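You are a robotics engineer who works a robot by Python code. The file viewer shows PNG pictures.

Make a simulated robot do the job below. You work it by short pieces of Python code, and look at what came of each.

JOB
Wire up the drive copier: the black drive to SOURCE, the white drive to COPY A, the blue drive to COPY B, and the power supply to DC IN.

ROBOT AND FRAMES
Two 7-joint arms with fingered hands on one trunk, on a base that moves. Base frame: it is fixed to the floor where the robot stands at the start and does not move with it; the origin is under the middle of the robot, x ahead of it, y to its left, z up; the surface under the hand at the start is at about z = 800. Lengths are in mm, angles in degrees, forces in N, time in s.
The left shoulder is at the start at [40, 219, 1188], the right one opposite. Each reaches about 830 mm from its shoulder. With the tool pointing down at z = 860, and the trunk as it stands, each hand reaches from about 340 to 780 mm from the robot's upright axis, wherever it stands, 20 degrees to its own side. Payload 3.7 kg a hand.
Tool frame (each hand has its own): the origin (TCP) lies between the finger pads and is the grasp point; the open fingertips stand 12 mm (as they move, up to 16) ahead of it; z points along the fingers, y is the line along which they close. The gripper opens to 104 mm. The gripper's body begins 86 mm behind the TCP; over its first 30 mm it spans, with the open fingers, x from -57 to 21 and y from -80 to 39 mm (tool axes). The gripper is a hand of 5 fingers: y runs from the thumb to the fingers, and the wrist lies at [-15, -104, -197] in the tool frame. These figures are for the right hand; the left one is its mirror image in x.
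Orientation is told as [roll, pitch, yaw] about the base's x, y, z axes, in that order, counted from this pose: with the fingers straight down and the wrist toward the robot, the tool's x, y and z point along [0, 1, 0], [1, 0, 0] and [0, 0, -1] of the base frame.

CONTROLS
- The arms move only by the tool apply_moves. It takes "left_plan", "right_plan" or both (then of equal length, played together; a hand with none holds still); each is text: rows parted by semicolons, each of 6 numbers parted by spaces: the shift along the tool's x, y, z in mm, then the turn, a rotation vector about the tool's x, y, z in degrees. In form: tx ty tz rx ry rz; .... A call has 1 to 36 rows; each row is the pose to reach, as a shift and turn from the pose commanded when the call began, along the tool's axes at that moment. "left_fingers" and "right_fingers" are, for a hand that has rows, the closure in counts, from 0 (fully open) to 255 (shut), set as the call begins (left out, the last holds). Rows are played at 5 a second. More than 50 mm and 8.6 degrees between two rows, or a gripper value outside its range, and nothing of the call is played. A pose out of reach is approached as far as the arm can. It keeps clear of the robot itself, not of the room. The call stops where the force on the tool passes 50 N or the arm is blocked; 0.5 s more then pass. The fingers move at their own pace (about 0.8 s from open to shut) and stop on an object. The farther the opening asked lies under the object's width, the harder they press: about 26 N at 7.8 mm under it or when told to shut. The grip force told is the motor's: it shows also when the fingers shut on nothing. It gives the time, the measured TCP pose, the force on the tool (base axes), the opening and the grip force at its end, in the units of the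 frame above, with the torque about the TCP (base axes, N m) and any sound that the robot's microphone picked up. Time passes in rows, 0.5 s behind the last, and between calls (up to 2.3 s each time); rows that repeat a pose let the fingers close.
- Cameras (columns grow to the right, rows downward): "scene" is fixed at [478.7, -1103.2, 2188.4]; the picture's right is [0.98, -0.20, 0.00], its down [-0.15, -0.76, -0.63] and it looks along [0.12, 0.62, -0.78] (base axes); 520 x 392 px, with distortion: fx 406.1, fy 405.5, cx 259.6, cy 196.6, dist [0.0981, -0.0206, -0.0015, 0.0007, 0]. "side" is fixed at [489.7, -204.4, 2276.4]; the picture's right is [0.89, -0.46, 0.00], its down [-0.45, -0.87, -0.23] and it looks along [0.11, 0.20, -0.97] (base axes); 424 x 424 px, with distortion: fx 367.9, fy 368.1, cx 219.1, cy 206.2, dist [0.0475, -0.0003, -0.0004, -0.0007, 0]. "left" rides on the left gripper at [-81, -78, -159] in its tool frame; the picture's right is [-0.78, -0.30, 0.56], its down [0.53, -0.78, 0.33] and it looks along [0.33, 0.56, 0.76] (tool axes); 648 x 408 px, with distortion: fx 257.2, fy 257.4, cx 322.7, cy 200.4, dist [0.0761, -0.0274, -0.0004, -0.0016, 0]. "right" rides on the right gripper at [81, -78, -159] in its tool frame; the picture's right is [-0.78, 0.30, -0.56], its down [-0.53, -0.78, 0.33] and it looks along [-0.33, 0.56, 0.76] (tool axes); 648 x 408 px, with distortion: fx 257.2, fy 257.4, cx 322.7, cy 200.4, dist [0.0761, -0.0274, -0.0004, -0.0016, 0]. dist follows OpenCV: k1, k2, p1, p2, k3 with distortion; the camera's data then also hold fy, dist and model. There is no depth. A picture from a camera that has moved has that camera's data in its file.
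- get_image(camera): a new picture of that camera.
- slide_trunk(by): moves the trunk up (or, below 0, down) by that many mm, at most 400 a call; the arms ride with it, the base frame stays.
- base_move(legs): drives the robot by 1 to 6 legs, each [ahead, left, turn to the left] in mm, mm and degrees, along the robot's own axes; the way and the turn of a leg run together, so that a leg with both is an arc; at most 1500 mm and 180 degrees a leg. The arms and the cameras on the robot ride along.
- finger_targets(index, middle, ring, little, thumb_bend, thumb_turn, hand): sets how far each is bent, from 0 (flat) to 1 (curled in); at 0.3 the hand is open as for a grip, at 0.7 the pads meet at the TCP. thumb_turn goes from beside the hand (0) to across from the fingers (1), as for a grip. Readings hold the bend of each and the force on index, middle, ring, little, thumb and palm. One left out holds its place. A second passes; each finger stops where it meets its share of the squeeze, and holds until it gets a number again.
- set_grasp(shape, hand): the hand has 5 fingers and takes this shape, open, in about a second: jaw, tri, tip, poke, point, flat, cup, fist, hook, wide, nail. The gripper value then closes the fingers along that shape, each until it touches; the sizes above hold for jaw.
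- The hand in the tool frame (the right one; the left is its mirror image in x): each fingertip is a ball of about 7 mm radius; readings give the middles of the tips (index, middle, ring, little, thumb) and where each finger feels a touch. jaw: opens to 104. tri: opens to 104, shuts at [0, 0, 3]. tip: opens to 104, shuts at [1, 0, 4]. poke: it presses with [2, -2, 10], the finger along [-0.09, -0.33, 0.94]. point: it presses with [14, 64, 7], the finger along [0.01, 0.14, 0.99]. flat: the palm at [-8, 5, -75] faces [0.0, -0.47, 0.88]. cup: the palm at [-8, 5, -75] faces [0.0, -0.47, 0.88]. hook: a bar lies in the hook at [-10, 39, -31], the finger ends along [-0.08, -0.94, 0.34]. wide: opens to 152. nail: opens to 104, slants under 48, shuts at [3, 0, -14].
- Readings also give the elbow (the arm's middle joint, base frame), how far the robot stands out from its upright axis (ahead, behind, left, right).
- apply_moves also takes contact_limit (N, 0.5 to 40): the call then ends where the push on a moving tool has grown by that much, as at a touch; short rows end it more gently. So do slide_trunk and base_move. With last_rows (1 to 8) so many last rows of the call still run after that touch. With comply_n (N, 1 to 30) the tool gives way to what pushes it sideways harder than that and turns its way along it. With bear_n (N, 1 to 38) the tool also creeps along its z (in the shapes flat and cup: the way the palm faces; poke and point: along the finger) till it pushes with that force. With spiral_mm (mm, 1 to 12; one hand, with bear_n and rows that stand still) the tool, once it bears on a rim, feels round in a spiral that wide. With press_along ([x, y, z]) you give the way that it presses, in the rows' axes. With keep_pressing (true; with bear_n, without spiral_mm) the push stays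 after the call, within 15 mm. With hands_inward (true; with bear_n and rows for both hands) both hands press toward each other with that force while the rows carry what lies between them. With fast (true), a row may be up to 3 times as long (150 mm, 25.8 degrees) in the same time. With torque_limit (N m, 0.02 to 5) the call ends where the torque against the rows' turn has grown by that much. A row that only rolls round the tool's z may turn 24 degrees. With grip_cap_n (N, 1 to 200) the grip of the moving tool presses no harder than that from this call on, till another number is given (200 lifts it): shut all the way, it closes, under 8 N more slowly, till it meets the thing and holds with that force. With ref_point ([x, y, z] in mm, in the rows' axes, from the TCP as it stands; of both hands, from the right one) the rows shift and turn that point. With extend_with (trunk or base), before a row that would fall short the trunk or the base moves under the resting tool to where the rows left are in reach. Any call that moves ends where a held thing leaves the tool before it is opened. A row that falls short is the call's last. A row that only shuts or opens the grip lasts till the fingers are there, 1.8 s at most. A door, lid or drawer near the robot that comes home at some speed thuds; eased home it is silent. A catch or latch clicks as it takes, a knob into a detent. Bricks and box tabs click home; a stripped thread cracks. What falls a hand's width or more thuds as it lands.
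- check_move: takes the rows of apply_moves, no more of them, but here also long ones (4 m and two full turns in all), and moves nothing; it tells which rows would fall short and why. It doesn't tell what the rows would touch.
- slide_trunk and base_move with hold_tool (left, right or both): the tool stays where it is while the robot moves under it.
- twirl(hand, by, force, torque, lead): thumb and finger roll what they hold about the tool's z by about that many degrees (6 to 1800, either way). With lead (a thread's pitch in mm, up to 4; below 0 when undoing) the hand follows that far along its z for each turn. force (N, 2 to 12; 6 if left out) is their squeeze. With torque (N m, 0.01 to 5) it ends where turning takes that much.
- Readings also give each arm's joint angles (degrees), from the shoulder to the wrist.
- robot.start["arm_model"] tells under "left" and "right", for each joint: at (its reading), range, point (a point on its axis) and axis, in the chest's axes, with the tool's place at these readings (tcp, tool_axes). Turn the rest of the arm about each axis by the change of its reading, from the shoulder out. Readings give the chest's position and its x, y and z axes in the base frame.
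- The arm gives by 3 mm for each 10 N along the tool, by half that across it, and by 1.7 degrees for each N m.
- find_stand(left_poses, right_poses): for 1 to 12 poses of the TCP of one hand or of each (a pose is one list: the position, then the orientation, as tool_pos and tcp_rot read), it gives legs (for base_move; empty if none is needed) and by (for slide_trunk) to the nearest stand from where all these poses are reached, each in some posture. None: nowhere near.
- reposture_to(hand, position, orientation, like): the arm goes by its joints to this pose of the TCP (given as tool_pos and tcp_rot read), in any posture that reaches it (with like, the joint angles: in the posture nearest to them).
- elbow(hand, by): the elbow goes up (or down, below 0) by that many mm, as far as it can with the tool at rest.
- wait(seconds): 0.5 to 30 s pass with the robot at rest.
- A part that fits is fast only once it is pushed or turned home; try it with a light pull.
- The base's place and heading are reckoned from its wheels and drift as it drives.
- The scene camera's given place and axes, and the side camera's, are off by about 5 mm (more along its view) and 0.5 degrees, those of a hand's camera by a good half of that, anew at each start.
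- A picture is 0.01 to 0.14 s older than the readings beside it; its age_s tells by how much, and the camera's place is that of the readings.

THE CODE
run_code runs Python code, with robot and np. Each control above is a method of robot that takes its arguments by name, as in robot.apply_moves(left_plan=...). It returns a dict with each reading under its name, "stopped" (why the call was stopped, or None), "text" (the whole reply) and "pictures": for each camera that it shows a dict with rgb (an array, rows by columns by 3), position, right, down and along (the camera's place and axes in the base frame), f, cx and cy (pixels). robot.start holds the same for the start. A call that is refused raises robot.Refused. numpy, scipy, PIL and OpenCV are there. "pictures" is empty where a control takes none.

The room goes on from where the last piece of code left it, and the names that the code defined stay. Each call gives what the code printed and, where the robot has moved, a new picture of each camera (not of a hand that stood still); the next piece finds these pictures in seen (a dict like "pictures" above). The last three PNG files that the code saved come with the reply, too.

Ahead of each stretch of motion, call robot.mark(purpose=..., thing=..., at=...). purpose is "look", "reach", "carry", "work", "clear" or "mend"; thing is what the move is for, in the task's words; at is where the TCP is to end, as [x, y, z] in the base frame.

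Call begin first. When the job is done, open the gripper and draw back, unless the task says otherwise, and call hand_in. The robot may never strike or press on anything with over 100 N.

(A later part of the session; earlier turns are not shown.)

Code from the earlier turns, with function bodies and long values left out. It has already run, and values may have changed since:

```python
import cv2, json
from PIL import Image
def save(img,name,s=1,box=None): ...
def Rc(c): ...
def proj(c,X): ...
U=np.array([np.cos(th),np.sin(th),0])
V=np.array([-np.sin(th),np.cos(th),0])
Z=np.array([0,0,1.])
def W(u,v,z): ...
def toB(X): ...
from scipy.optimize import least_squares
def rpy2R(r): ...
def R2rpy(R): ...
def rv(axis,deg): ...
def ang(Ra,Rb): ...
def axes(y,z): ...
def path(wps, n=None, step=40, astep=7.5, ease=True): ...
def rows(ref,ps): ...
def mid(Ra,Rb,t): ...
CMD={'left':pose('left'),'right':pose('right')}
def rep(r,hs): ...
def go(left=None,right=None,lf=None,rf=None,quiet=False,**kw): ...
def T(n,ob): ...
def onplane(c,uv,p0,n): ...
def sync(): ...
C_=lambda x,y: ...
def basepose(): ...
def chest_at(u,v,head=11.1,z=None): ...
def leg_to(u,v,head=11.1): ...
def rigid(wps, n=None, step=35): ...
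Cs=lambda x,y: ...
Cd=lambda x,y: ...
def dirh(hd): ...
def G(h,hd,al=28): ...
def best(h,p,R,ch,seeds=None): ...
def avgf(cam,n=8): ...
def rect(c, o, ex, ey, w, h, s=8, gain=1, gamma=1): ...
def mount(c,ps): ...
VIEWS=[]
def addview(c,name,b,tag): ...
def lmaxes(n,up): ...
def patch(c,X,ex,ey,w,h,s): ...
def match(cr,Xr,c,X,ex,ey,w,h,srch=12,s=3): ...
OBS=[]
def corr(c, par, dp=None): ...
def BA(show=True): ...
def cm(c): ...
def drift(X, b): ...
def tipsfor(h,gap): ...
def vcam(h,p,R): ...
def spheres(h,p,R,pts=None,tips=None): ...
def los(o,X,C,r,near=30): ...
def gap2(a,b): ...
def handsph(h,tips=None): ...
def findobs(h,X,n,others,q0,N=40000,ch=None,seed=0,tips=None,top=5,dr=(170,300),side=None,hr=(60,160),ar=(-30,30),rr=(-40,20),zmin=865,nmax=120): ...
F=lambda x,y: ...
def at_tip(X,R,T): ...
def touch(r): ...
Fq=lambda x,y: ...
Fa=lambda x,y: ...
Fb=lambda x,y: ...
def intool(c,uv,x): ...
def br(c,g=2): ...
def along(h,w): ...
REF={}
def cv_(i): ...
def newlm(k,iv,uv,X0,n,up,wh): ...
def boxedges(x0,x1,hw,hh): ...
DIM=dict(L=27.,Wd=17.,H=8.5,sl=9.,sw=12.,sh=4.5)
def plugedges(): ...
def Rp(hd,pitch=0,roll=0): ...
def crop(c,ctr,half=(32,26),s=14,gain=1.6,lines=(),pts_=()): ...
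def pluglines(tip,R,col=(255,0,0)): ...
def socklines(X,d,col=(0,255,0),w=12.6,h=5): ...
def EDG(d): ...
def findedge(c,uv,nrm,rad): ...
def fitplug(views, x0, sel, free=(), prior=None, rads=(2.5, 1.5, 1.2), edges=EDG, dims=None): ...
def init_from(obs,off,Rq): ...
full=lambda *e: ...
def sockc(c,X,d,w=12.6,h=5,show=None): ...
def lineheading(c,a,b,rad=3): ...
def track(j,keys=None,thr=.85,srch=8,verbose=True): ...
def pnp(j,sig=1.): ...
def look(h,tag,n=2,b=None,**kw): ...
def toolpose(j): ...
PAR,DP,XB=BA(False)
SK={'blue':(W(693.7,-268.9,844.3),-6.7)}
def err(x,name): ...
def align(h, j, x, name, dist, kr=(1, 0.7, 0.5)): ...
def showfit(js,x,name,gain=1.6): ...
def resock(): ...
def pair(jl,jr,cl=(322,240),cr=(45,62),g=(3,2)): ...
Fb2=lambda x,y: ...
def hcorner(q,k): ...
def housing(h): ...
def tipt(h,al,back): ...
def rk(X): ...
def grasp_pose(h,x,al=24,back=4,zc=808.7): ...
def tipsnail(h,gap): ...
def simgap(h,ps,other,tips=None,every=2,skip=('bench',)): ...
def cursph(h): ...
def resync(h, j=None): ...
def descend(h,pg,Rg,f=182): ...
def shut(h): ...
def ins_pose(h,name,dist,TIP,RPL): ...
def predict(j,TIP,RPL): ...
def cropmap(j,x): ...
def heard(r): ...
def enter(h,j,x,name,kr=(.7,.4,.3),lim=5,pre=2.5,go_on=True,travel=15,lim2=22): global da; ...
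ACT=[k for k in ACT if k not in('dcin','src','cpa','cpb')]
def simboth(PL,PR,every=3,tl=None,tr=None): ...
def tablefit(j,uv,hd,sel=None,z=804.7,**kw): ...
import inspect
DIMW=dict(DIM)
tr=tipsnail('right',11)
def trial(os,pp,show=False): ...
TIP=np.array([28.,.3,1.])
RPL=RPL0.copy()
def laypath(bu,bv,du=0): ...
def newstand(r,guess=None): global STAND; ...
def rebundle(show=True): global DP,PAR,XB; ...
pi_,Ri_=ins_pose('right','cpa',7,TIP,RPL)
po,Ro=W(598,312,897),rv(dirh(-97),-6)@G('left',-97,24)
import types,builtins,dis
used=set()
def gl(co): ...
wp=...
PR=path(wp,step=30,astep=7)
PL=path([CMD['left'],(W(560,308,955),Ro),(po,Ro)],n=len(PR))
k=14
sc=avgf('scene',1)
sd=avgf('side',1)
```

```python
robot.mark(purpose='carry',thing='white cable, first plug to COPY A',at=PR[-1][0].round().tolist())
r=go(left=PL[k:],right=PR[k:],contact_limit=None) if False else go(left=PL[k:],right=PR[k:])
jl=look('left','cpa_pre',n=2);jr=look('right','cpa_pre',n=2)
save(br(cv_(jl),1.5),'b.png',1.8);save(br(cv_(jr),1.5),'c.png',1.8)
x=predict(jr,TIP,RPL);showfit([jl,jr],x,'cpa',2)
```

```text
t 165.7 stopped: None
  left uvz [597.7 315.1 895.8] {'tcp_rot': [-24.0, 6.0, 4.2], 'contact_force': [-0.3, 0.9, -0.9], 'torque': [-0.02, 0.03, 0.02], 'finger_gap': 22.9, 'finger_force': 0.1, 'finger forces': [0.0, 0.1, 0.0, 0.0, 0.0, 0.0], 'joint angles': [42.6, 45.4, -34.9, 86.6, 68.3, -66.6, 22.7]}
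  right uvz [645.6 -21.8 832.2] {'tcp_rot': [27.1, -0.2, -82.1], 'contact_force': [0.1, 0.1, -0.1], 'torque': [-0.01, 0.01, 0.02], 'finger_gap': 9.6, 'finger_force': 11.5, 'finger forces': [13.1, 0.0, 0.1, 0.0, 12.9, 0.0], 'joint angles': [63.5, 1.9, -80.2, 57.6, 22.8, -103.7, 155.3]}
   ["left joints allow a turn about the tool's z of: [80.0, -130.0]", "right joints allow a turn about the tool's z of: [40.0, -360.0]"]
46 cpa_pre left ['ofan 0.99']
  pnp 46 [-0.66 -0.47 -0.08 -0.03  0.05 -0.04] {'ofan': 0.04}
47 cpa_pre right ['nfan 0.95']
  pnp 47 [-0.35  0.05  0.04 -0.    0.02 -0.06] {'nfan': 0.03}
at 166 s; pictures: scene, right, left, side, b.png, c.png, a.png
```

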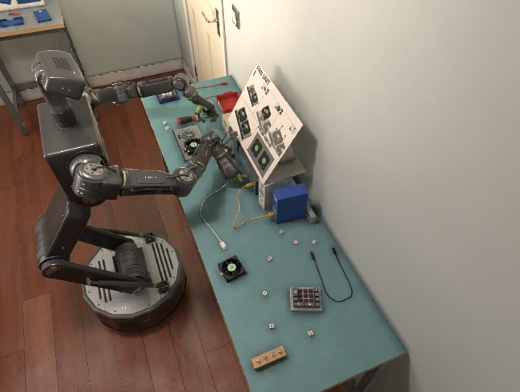

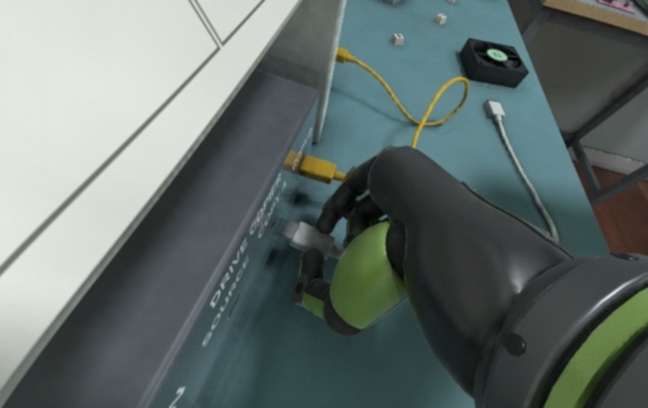

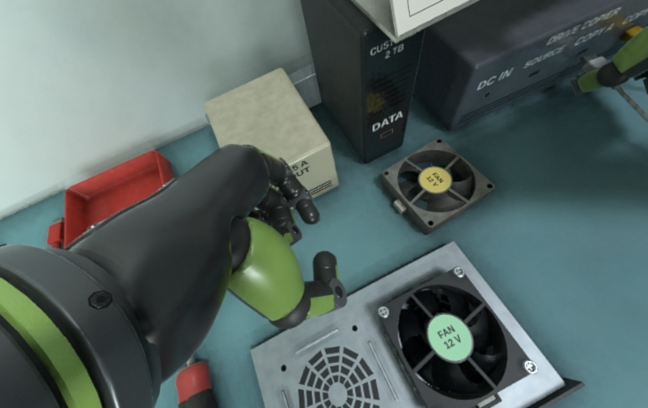

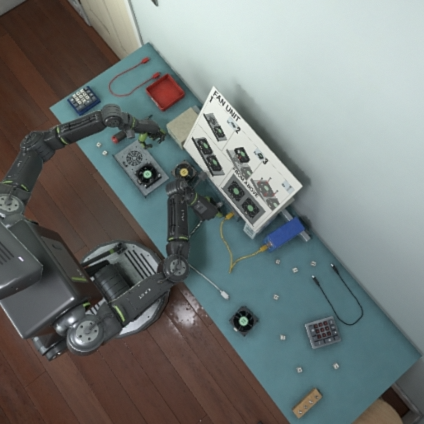

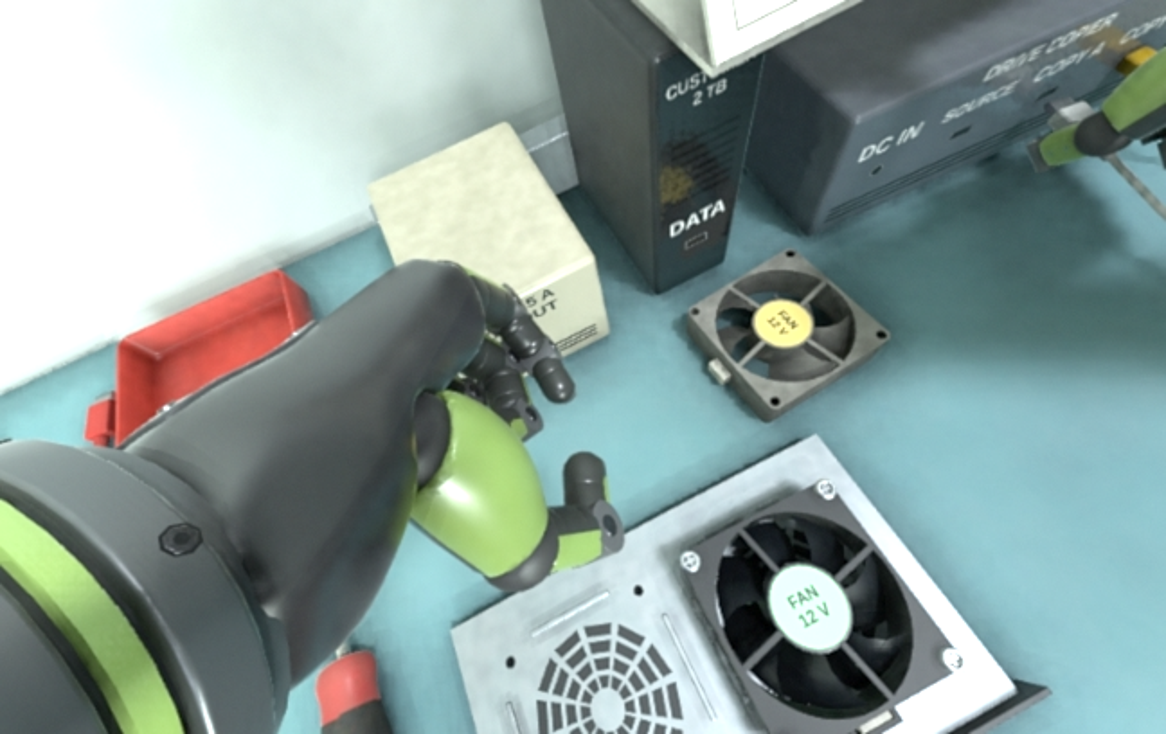

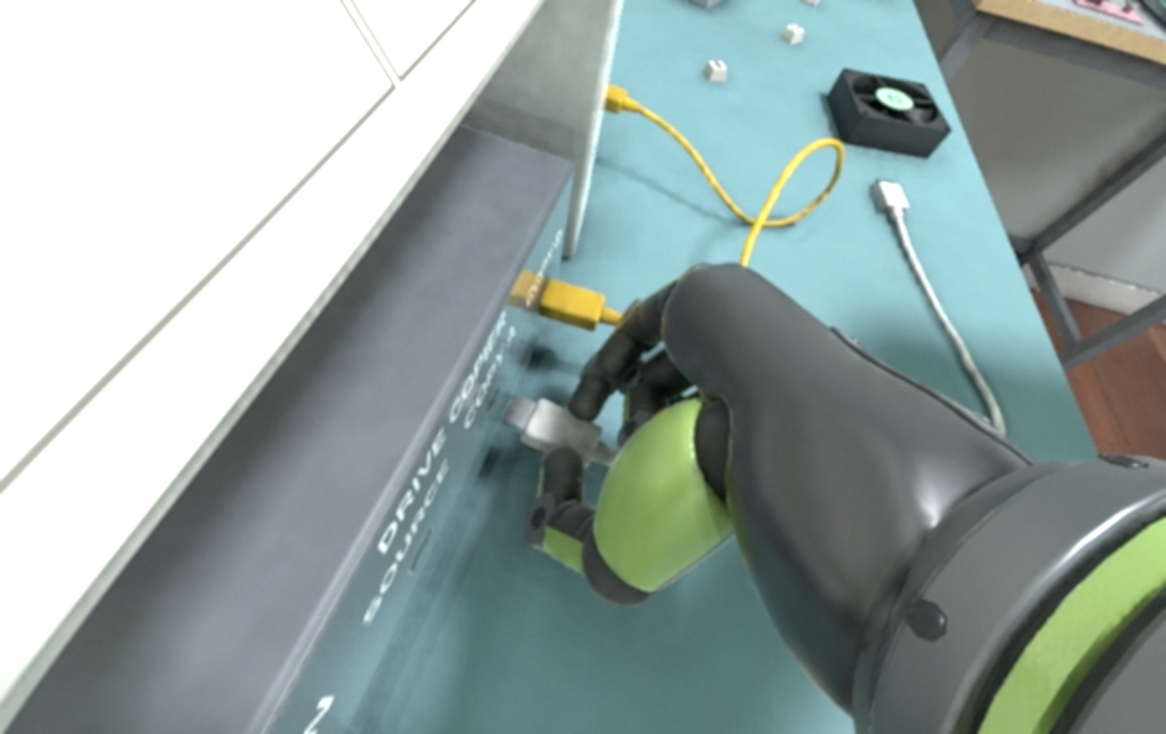

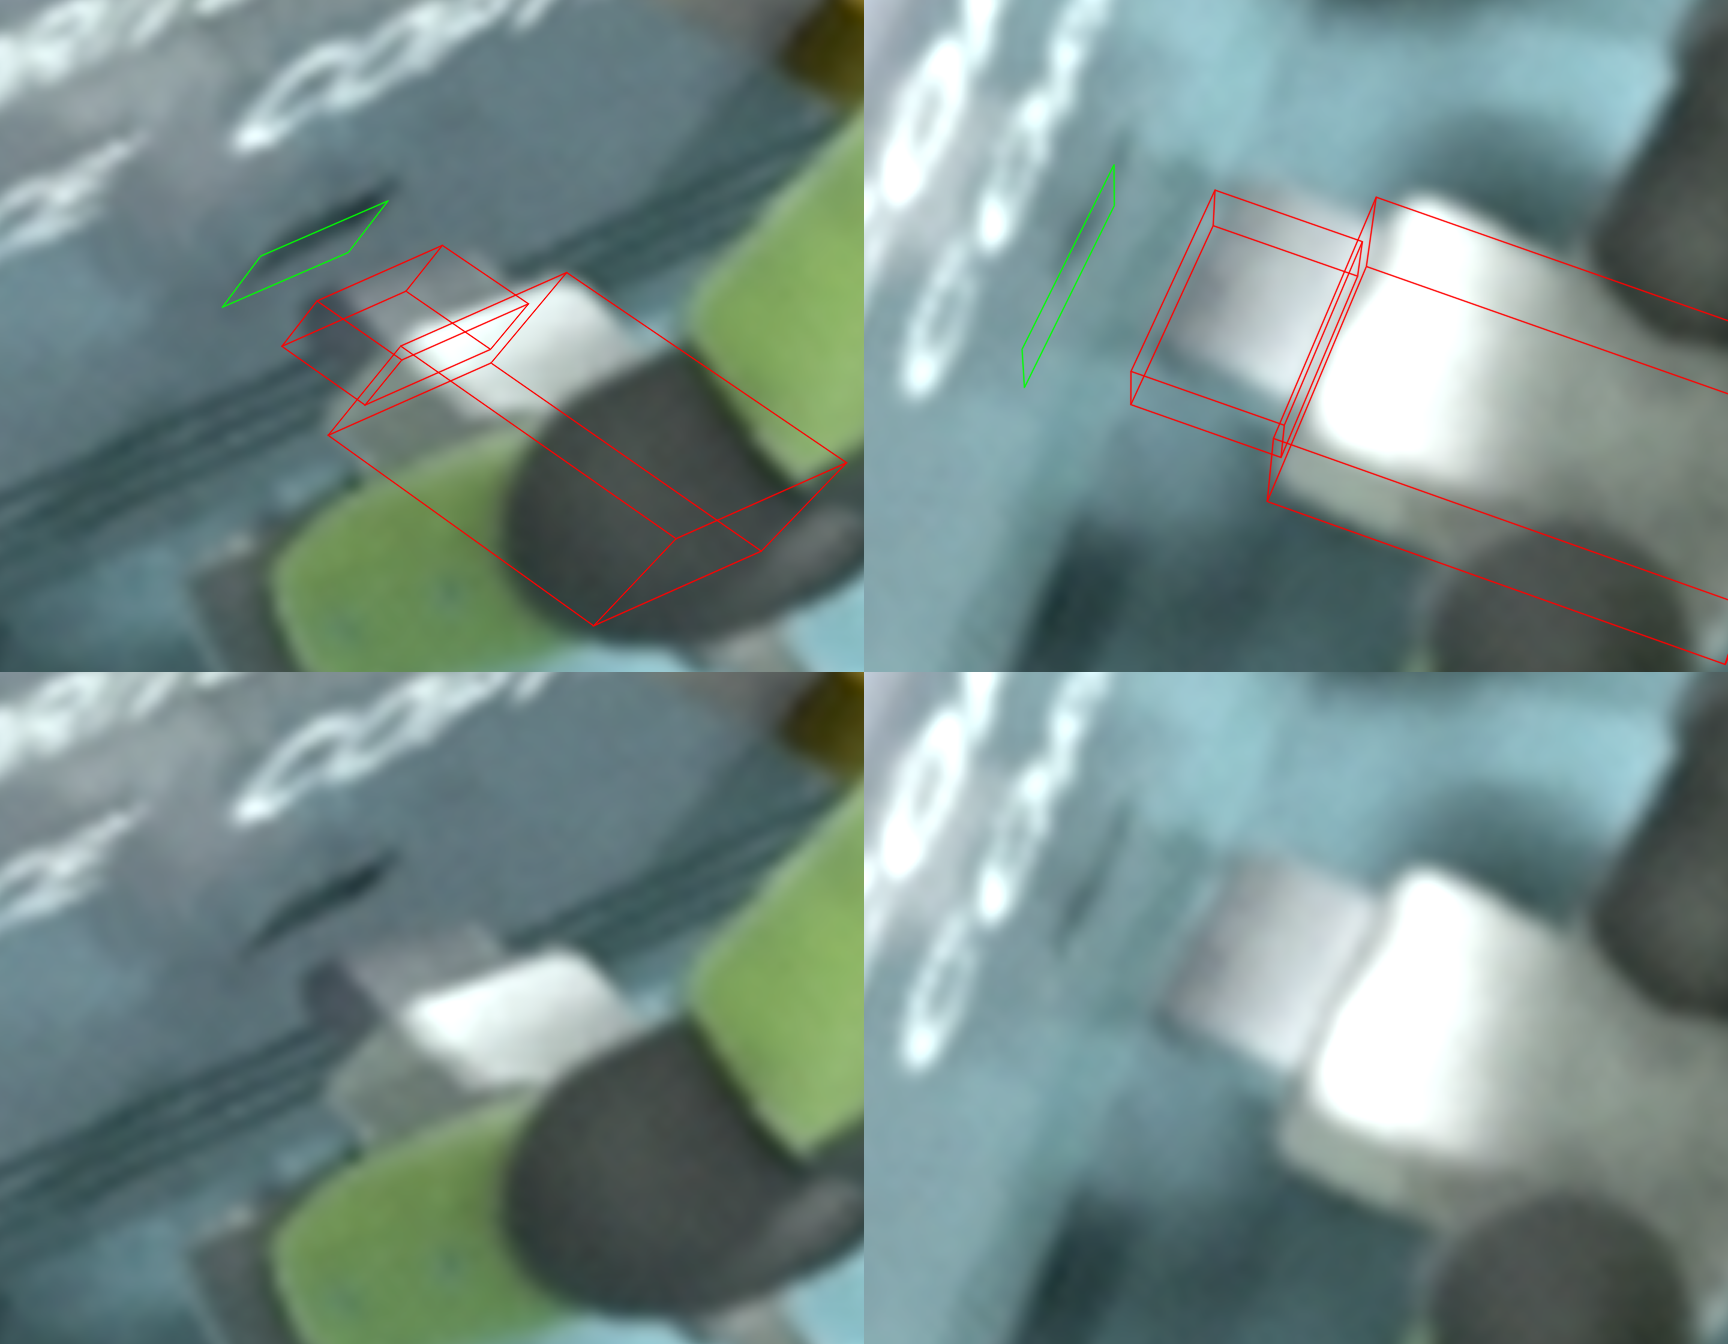

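```python
print({k:(toB(XB[k]).round(1),len([o for o in OBS if o[1]==k])) for k in REF if k in XB})
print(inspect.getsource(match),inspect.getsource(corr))
```

```text
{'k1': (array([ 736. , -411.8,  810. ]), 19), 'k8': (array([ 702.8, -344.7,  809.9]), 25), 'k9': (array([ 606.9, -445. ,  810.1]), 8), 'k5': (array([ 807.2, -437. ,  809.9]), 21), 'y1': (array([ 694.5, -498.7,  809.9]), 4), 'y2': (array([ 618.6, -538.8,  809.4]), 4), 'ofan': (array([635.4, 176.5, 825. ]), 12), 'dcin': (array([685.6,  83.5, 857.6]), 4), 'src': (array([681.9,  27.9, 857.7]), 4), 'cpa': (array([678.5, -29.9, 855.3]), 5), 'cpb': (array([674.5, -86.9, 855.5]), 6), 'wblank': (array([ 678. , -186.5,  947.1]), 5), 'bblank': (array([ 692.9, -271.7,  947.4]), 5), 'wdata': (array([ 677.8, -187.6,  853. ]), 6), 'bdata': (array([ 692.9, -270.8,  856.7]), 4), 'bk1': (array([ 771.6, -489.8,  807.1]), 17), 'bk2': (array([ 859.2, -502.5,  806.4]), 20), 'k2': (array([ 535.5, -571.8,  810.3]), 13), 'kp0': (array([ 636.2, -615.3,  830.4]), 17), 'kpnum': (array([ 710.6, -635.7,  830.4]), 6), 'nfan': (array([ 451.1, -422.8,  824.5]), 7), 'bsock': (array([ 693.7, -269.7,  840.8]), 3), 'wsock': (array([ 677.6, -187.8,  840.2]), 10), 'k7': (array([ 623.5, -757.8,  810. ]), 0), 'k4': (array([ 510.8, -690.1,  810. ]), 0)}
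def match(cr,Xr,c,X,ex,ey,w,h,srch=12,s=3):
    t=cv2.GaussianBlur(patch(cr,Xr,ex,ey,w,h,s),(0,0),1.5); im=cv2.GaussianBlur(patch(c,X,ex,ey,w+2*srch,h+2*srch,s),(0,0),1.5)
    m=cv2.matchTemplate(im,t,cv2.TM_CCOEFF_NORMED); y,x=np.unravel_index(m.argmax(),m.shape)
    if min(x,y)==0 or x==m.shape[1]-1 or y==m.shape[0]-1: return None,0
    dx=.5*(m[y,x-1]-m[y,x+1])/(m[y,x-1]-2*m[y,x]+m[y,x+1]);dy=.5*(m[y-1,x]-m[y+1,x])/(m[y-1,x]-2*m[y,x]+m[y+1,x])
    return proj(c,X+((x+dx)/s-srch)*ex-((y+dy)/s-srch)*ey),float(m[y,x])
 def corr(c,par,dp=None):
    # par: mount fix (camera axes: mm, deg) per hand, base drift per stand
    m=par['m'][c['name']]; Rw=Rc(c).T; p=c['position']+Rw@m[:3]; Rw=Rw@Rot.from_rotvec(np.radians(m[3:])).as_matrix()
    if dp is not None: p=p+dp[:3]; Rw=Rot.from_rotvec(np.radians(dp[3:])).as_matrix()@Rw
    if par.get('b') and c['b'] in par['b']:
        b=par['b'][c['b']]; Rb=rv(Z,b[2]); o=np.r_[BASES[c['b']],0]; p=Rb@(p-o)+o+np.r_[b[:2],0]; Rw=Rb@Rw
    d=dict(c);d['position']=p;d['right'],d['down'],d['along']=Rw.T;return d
at 166 s; pictures: none, as the robot has not moved
```

```python
def matchlm(j,k,srch=8):
    c=cv_(j);rf=REF[k];X=XB[k];ex,ey=lmaxes(rf['n'],rf['up']);bst=(0,None)
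    for iv,kk,u0 in OBS:
        if kk!=k or iv==j: continue
        cr_=cv_(iv);uv,s_=match(cr_,onplane(cr_,u0,XOLD.get((iv,k),X),rf['n']),c,X,ex,ey,*rf['wh'],srch=srch)
        if s_>bst[0]: bst=(s_,uv)
    return bst
XOLD={}
CK=['dcin','src','cpa','cpb']
MM=[]
for j in(45,jl,jr):
    for k_ in CK:
        s_,uv=matchlm(j,k_)
        if uv is not None:
            print(j,k_,round(s_,2),uv.round(1),(uv-proj(cv_(j),XB[k_])).round(2),REF[k_]['wh'])
            if s_>.8: MM.append((j,k_,uv))
n_=-dirh(-3.7);ex_=np.cross(dirh(-3.7),Z)
ims=[]
for j in(45,jl,jr):
    a=patch(cv_(j),SK['src'][0]*.5+SK['cpa'][0]*.5+Z*8,ex_,Z,240,50,6);ims.append(np.clip(a*2,0,255).astype(np.uint8))
Image.fromarray(np.vstack(ims)).save('a.png')
```

```text
45 dcin 0.96 [402.2  98.3] [ 0.8 -0.5] (44, 36)
45 src 0.96 [433.8  83.8] [ 0.6 -0.9] (48, 36)
45 cpa 0.95 [466.   69.8] [-0.  -1.3] (48, 36)
45 cpb 0.7 [497.9  54.8] [-1.4 -1.6] (48, 36)
46 dcin 0.96 [490.5  85.5] [ 1.3 -0.9] (44, 36)
46 src 0.95 [540.4  62.7] [ 0.9 -1.7] (48, 36)
46 cpa 0.95 [588.6  42. ] [ 0.  -2.2] (48, 36)
46 cpb 0.68 [633.3  22.1] [-2.6 -1.9] (48, 36)
47 dcin 0.21 [159.4 440.9] [  8.5 -15.9] (44, 36)
47 src 0.79 [230.4 299.8] [ 3.3 -8.7] (48, 36)
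47 cpa 0.81 [273.9 213.2] [ 0.8 -5.7] (48, 36)
at 166 s; pictures: a.png
```

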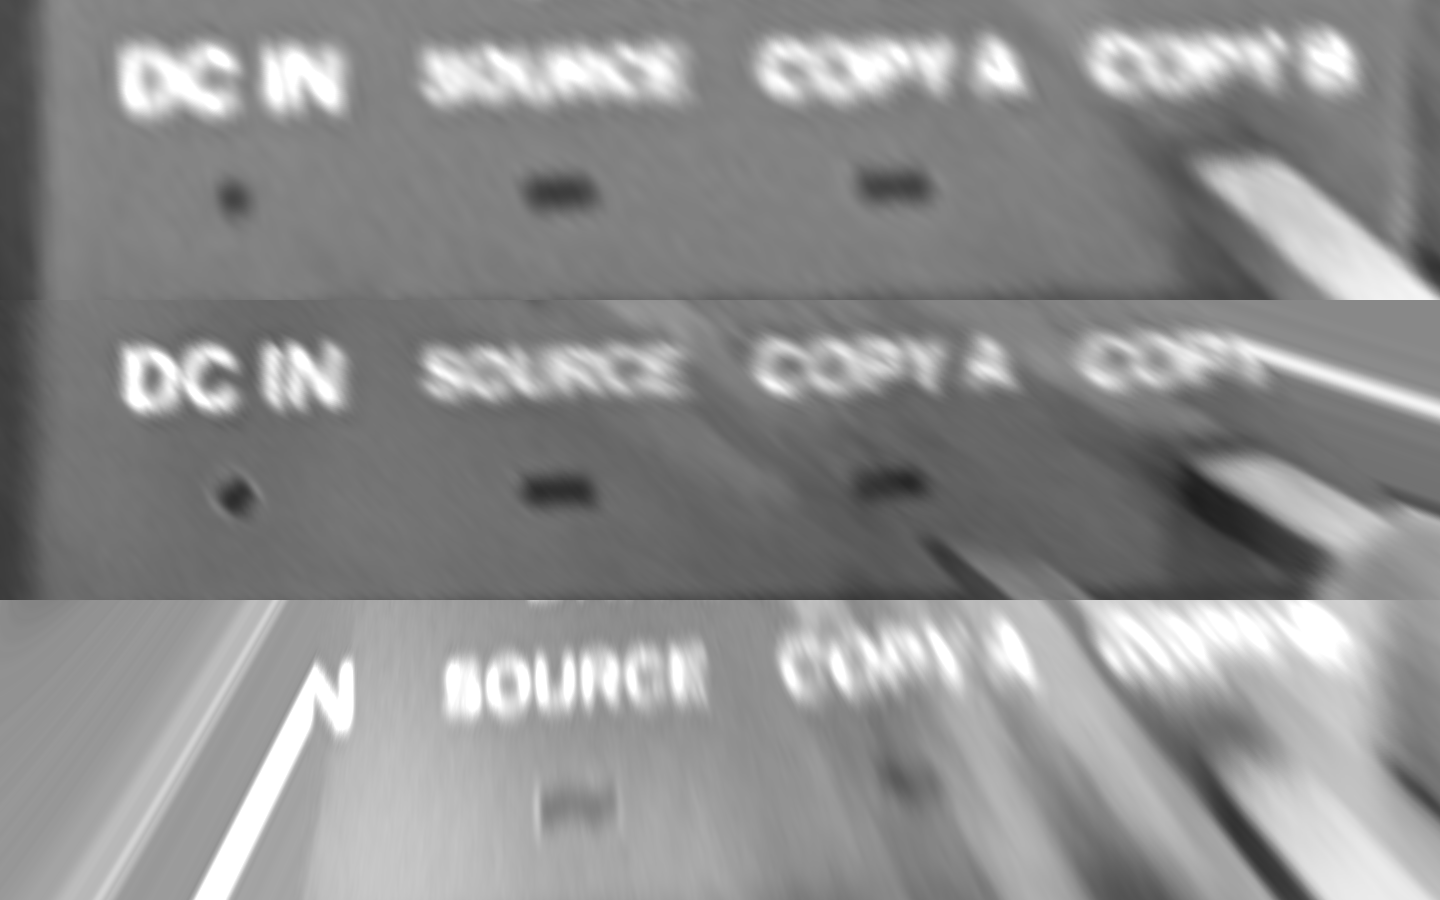

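```python
def relfit(MM,keys,socks,ctr,extra=True,sg=(8,8,3)):
    js=sorted({m[0] for m in MM})
    def mv(X,q): return rv(Z,q[2])@(X-ctr)+ctr+U*q[0]+V*q[1]
    def f(q):
        res=[q[:3]/np.array(sg)]
        for i,j in enumerate(js):
            d=q[3+6*i:9+6*i];c=corr(VIEWS[j],PAR,d);res.append(d/np.array([.9,.9,.9,.12,.12,.12]))
            res+=[(proj(c,mv(XB[k],q))-uv)/.25 for jj,k,uv in MM if jj==j]
            res+=[(proj(c,XB[o[1]])-o[2])/.3 for o in OBS if o[0]==j and o[1] in ACT and o[1] not in keys]
        return np.concatenate(res)
    s=least_squares(f,np.zeros(3+6*len(js)),loss='soft_l1',f_scale=2);q=s.x
    for i,j in enumerate(js): DP[j]=q[3+6*i:9+6*i]
    print('moved',q[:3].round(2),'sd',np.sqrt(np.diag(np.linalg.inv(s.jac.T@s.jac)))[:3].round(2),{j:DP[j].round(2) for j in js})
    for k in keys: XB[k]=mv(XB[k],q);REF[k]['n']=rv(Z,q[2])@REF[k]['n']
    for k in socks: SK[k]=(mv(SK[k][0],q),SK[k][1]+q[2])
    print([(j,k,(uv-proj(cv_(j),XB[k])).round(2)) for j,k,uv in MM])
    return q
MM=[m for m in MM if m[0]!=jr]
CS=['dcin','src','cpa','cpb']
q=relfit(MM,CK,CS,SK['src'][0].copy())
OBS[:]=[o for o in OBS if o[1] not in CK]+MM
for it in range(2):
    M2=[]
    for k_ in('src','cpa'):
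        s_,uv=matchlm(jr,k_,5);print(k_,s_,uv-proj(cv_(jr),XB[k_]));M2.append((jr,k_,uv))
    q=relfit(MM+M2,CK,CS,SK['src'][0].copy(),sg=(3,3,1))
print({k:(toB(SK[k][0]).round(1),round(SK[k][1],2)) for k in CS})
ims=[]
for j in(45,jl,jr):
    d_=dirh(SK['cpa'][1]);ex_=np.cross(d_,Z);a=patch(cv_(j),SK['src'][0]*.5+SK['cpa'][0]*.5+Z*8,ex_,Z,240,50,6);a=np.clip(a*2,0,255).astype(np.uint8);a=np.dstack([a]*3).copy()
    for k_ in CS:
        e=SK[k_][0]-(SK['src'][0]*.5+SK['cpa'][0]*.5+Z*8);cx,cy=720+6*e@ex_,150-6*e[2];cv2.rectangle(a,(int(cx-38),int(cy-15)),(int(cx+38),int(cy+15)),(0,255,0),1)
    ims.append(a)
    print(j,[(k_,(Rp(SK[k_][1]).T@(sockc(cv_(j),SK[k_][0],d_)-SK[k_][0])).round(2)) for k_ in('src','cpa')])
Image.fromarray(np.vstack(ims)).save('b.png')
x0=predict(jr,TIP-np.array([1.5,-.5,1]),RPL)
x=fitplug([cv_(jl),cv_(jr)],x0,[full('sL','sLb','sF','sR')+[('bF',0,1),('bL',.72,1),('bLb',.85,1),('bR',.8,1)],full('sL','sR','sF','bF')+[('bR',.72,1),('bL',.7,1),('bLb',.7,1)]],prior=(x0,[3,3,3,8,4,3]),rads=(2.5,1.6,1.2),dims=DIMW)
err(x,'cpa');showfit([jl,jr],x,'cpa',1.8)
```

```text
moved [ 1.1 -1.6  1. ] sd [0.3 0.3 0.2] {45: array([ 0. ,  0. , -0.1,  0. ,  0. ,  0. ]), 46: array([-0.4, -0.9, -0.4,  0. ,  0.1, -0. ])}
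[(45, 'dcin', array([0., 0.])), (45, 'src', array([ 0.1, -0. ])), (45, 'cpa', array([-0.1, -0.1])), (46, 'dcin', array([-0.2,  0.1])), (46, 'src', array([ 0.1, -0.1])), (46, 'cpa', array([ 0., -0.]))]
src 0.8530272245407104 [ 3.8 -5. ]
cpa 0.8350159525871277 [ 2.7 -2.8]
moved [-0.  -0.2 -0.1] sd [0.3 0.3 0.1] {45: array([ 0. , -0.2, -0.1,  0. ,  0. , -0. ]), 46: array([-0.4, -0.8, -0.2,  0. ,  0.1, -0.1]), 47: array([-0.1,  2.8,  0.4, -0.1,  0. , -0. ])}
[(45, 'dcin', array([-0. ,  0.1])), (45, 'src', array([ 0., -0.])), (45, 'cpa', array([-0.1, -0.1])), (46, 'dcin', array([-0.2,  0.1])), (46, 'src', array([ 0.1, -0.1])), (46, 'cpa', array([ 0. , -0.1])), (47, 'src', array([-0., -0.])), (47, 'cpa', array([ 0.1, -0. ]))]
src 0.8498203754425049 [0. 0.]
cpa 0.8405219316482544 [0.1 0.1]
moved [ 0.  0. -0.] sd [0.3 0.3 0.1] {45: array([ 0. , -0.2, -0.1,  0. ,  0. , -0. ]), 46: array([-0.4, -0.8, -0.2,  0. ,  0.1, -0.1]), 47: array([-0.1,  2.8,  0.5, -0. ,  0. , -0. ])}
[(45, 'dcin', array([-0. ,  0.1])), (45, 'src', array([ 0., -0.])), (45, 'cpa', array([-0.1, -0.1])), (46, 'dcin', array([-0.2,  0.2])), (46, 'src', array([ 0.1, -0.1])), (46, 'cpa', array([ 0. , -0.1])), (47, 'src', array([-0. , -0.1])), (47, 'cpa', array([0.1, 0. ]))]
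{'dcin': (array([686.4,  81.4, 845.9]), np.float64(-2.74)), 'src': (array([683.6,  26.6, 845.6]), np.float64(-2.74)), 'cpa': (array([681.3, -30.6, 844.5]), np.float64(-2.74)), 'cpb': (array([678.3, -87.7, 844.5]), np.float64(-2.74))}
45 [('src', array([-0. , -1.3, -1. ])), ('cpa', array([-0. , -1.4, -0.5]))]
46 [('src', array([ 0. , -1.8, -1.2])), ('cpa', array([ 0., -3., -1.]))]
47 [('src', array([-0. , -1.1, -4.2])), ('cpa', array([ -0. ,  -3.9, -10.1]))]
tip [671.71 -28.96 844.36] hpr [-7.55 -2.45 -1.55] {} sd [0.21 0.24 0.24 1.05 1.62 0.82] 
  res {'0sL': -0.09, '0sLb': -0.74, '0sF': -0.39, '0sR': -0.09, '0bF': 0.07, '0bL': 1.61, '0bLb': 0.18, '0bR': 1.7, '1sL': -0.14, '1sR': 0.35, '1sF': -0.69, '1bF': 0.07, '1bR': 2.1, '1bL': 0.17, '1bLb': -0.08}
cpa along -9.64 left 1.22 up -0.16  dyaw -4.8 pitch -2.5 roll -1.5
at 166 s; pictures: b.png, a.png
```

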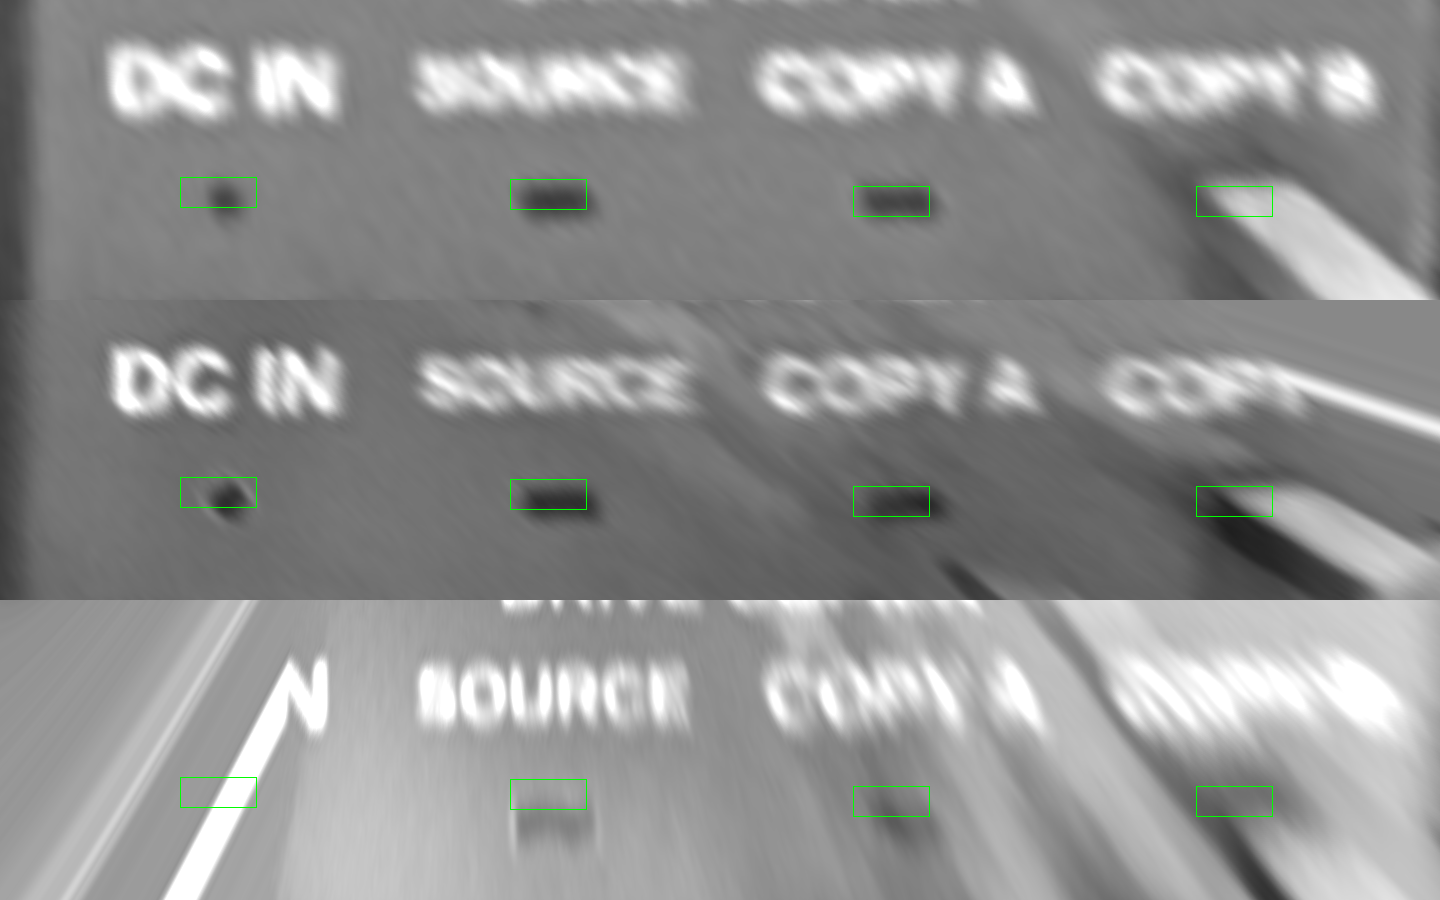

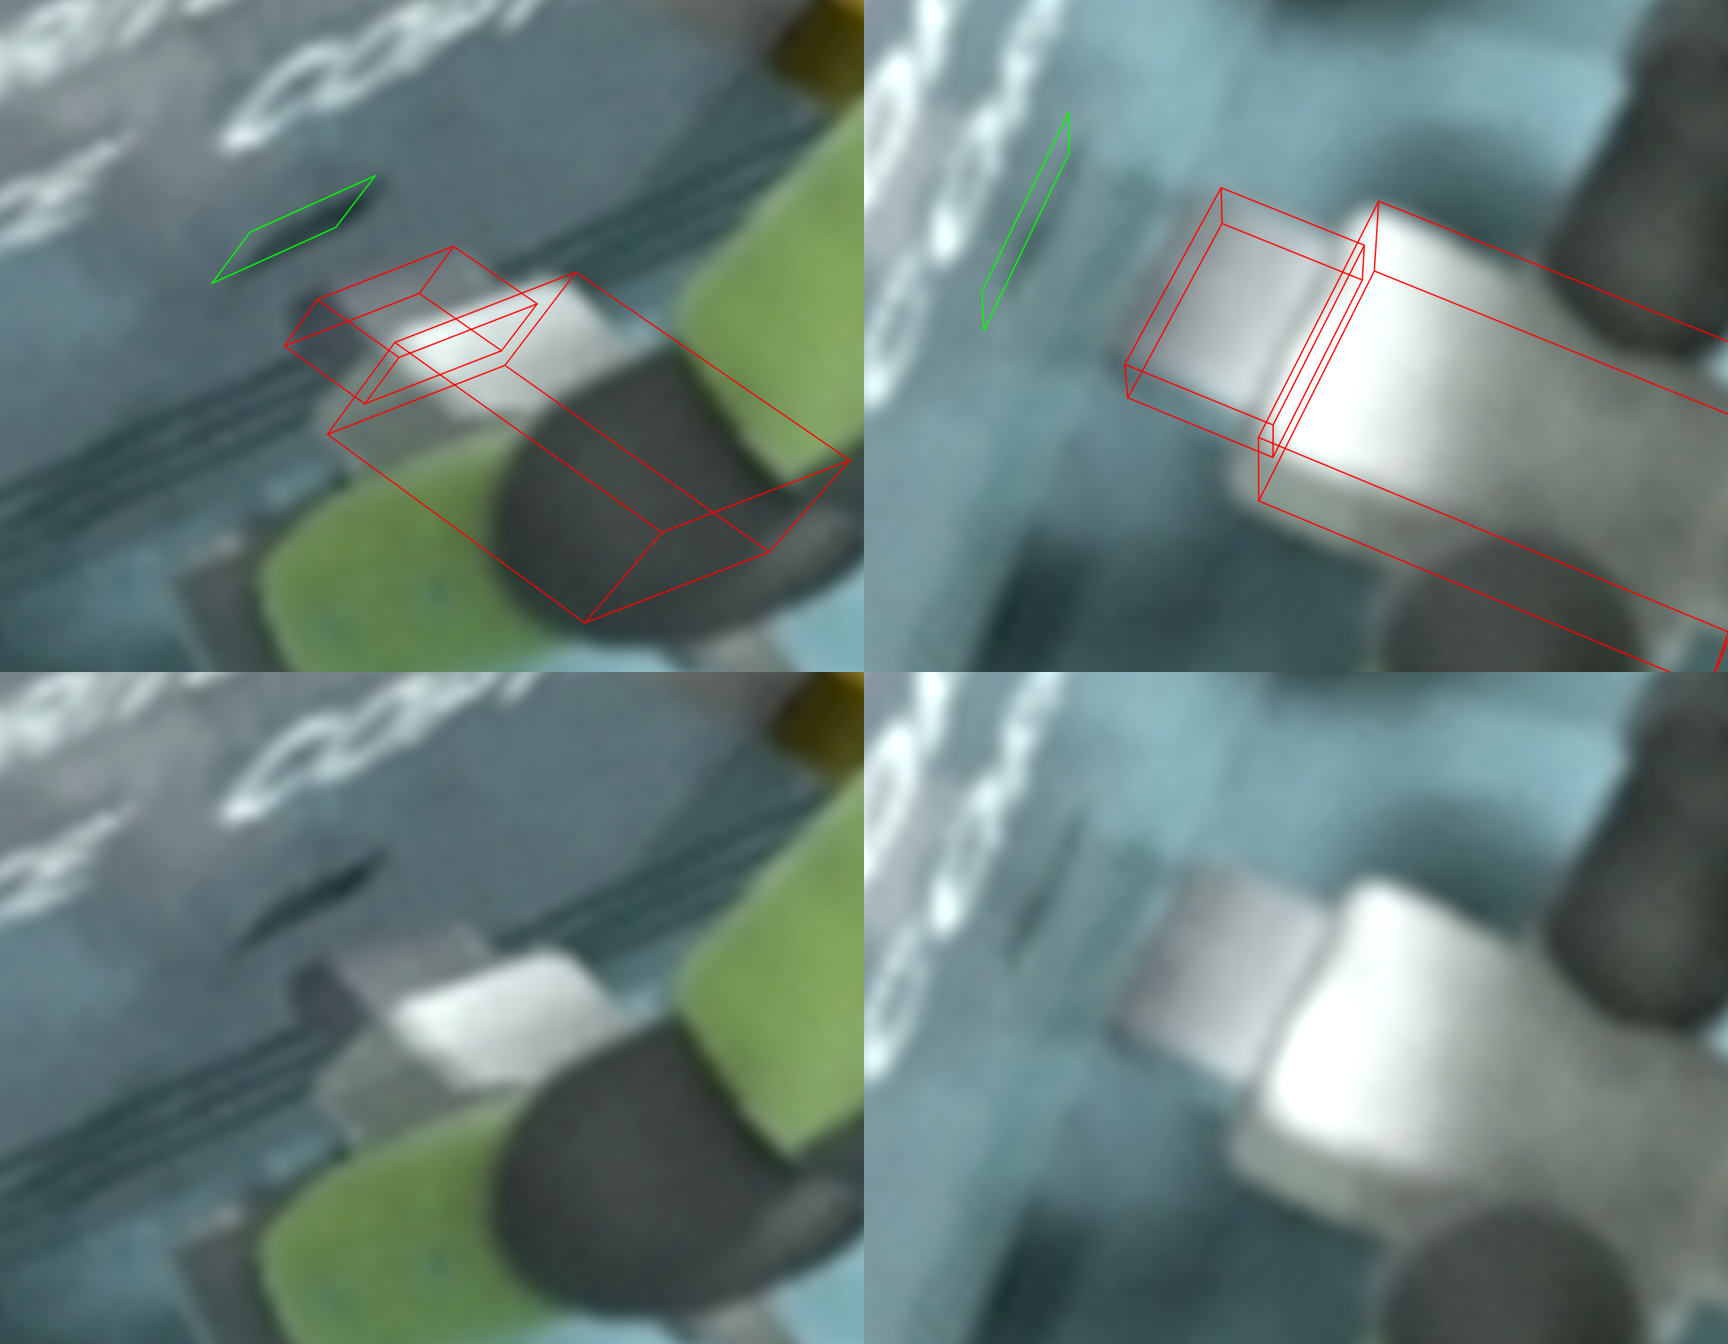

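```python
jr2=look('right','cpa_pre',n=6);DP[jr2]=DP[jr].copy()
a=crop(cv_(42),(312,240),s=13,half=(40,27),gain=1.5)[0];b_=crop(cv_(jr2),(312,240),s=13,half=(40,27),gain=1.35)[0]
for im in(a,b_):
    for xx in range(0,1040,130): cv2.line(im,(xx,0),(xx,8),(255,255,0),1)
Image.fromarray(np.vstack([a,b_])).save('a.png')
```

```text
48 cpa_pre right ['nfan 1.00']
  pnp 48 [-0.36  0.06  0.03 -0.    0.02 -0.06] {'nfan': 0.03}
at 166 s; pictures: a.png
```

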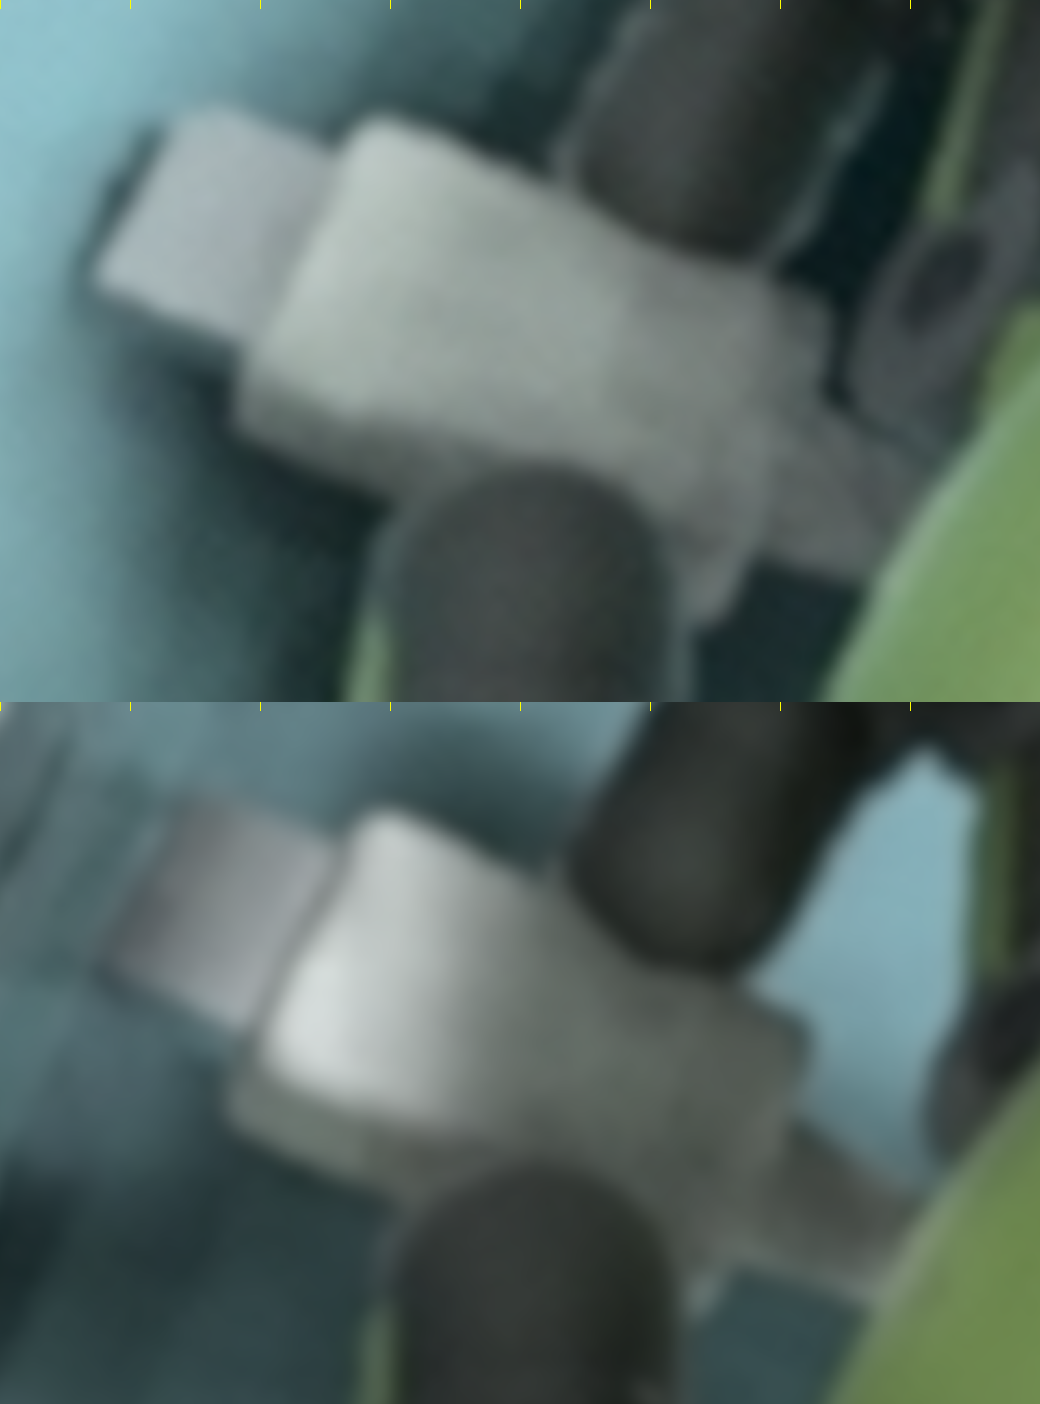

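```python
def showfit(js,x,name,gain=1.6,dims=None,half=(36,28),back=8):
    global DIM
    d0=DIM
    if dims: DIM=dims
    try:
        ctr=lambda j:proj(cv_(j),x[:3]-Rp(*x[3:6])@np.array([back,0,0]))
        ims=[crop(cv_(j),ctr(j),s=12,half=half,gain=gain,lines=pluglines(x[:3],Rp(*x[3:6]))+(socklines(SK[name][0],dirh(SK[name][1])) if name else []))[0] for j in js]
        raw=[crop(cv_(j),ctr(j),s=12,half=half,gain=gain)[0] for j in js]
    finally: DIM=d0
    Image.fromarray(np.vstack([np.hstack(ims),np.hstack(raw)])).save('a.png')
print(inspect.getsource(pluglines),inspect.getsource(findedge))
x0=np.r_[W(792.2,-779.4,805.6),-10,0,0]
selT=full('sL','sR','sF','bF')+[('bR',.72,1),('bR',0,.08),('bLb',.78,1),('bL',.75,1),('bB',.72,1),('bB',0,.15)]
xt=fitplug([cv_(42)],x0,[selT],free=('L','Wd','H','sl','sw'),prior=(x0,[5,5,.3,8,.2,.2]),rads=(2.5,1.8,1.3),dims=DIMW)
DIMW.update(zip(('L','Wd','H','sl','sw'),xt[6:]));showfit([42],xt,None,1.5,DIMW,half=(40,28),back=17)
```

```text
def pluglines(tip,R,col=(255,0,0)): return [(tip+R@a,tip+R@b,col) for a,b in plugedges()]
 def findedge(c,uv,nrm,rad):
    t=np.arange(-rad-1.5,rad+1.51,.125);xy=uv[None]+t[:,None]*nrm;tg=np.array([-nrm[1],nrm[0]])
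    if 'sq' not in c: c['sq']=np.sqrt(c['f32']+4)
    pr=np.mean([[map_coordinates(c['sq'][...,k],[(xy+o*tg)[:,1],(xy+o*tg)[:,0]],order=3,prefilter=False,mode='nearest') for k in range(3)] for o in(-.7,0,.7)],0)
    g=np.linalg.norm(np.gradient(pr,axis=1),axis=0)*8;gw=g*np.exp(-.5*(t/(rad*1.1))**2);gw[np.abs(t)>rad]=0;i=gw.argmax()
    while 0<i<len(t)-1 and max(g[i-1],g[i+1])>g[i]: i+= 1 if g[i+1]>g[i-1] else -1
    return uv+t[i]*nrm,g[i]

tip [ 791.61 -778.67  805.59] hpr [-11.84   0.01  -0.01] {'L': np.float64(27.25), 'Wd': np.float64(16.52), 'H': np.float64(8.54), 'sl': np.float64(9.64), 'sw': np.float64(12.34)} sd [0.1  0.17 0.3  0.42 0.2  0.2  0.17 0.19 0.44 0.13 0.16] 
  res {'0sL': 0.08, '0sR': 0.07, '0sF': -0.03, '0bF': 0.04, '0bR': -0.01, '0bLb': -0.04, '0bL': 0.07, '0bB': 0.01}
at 166 s; pictures: a.png
```

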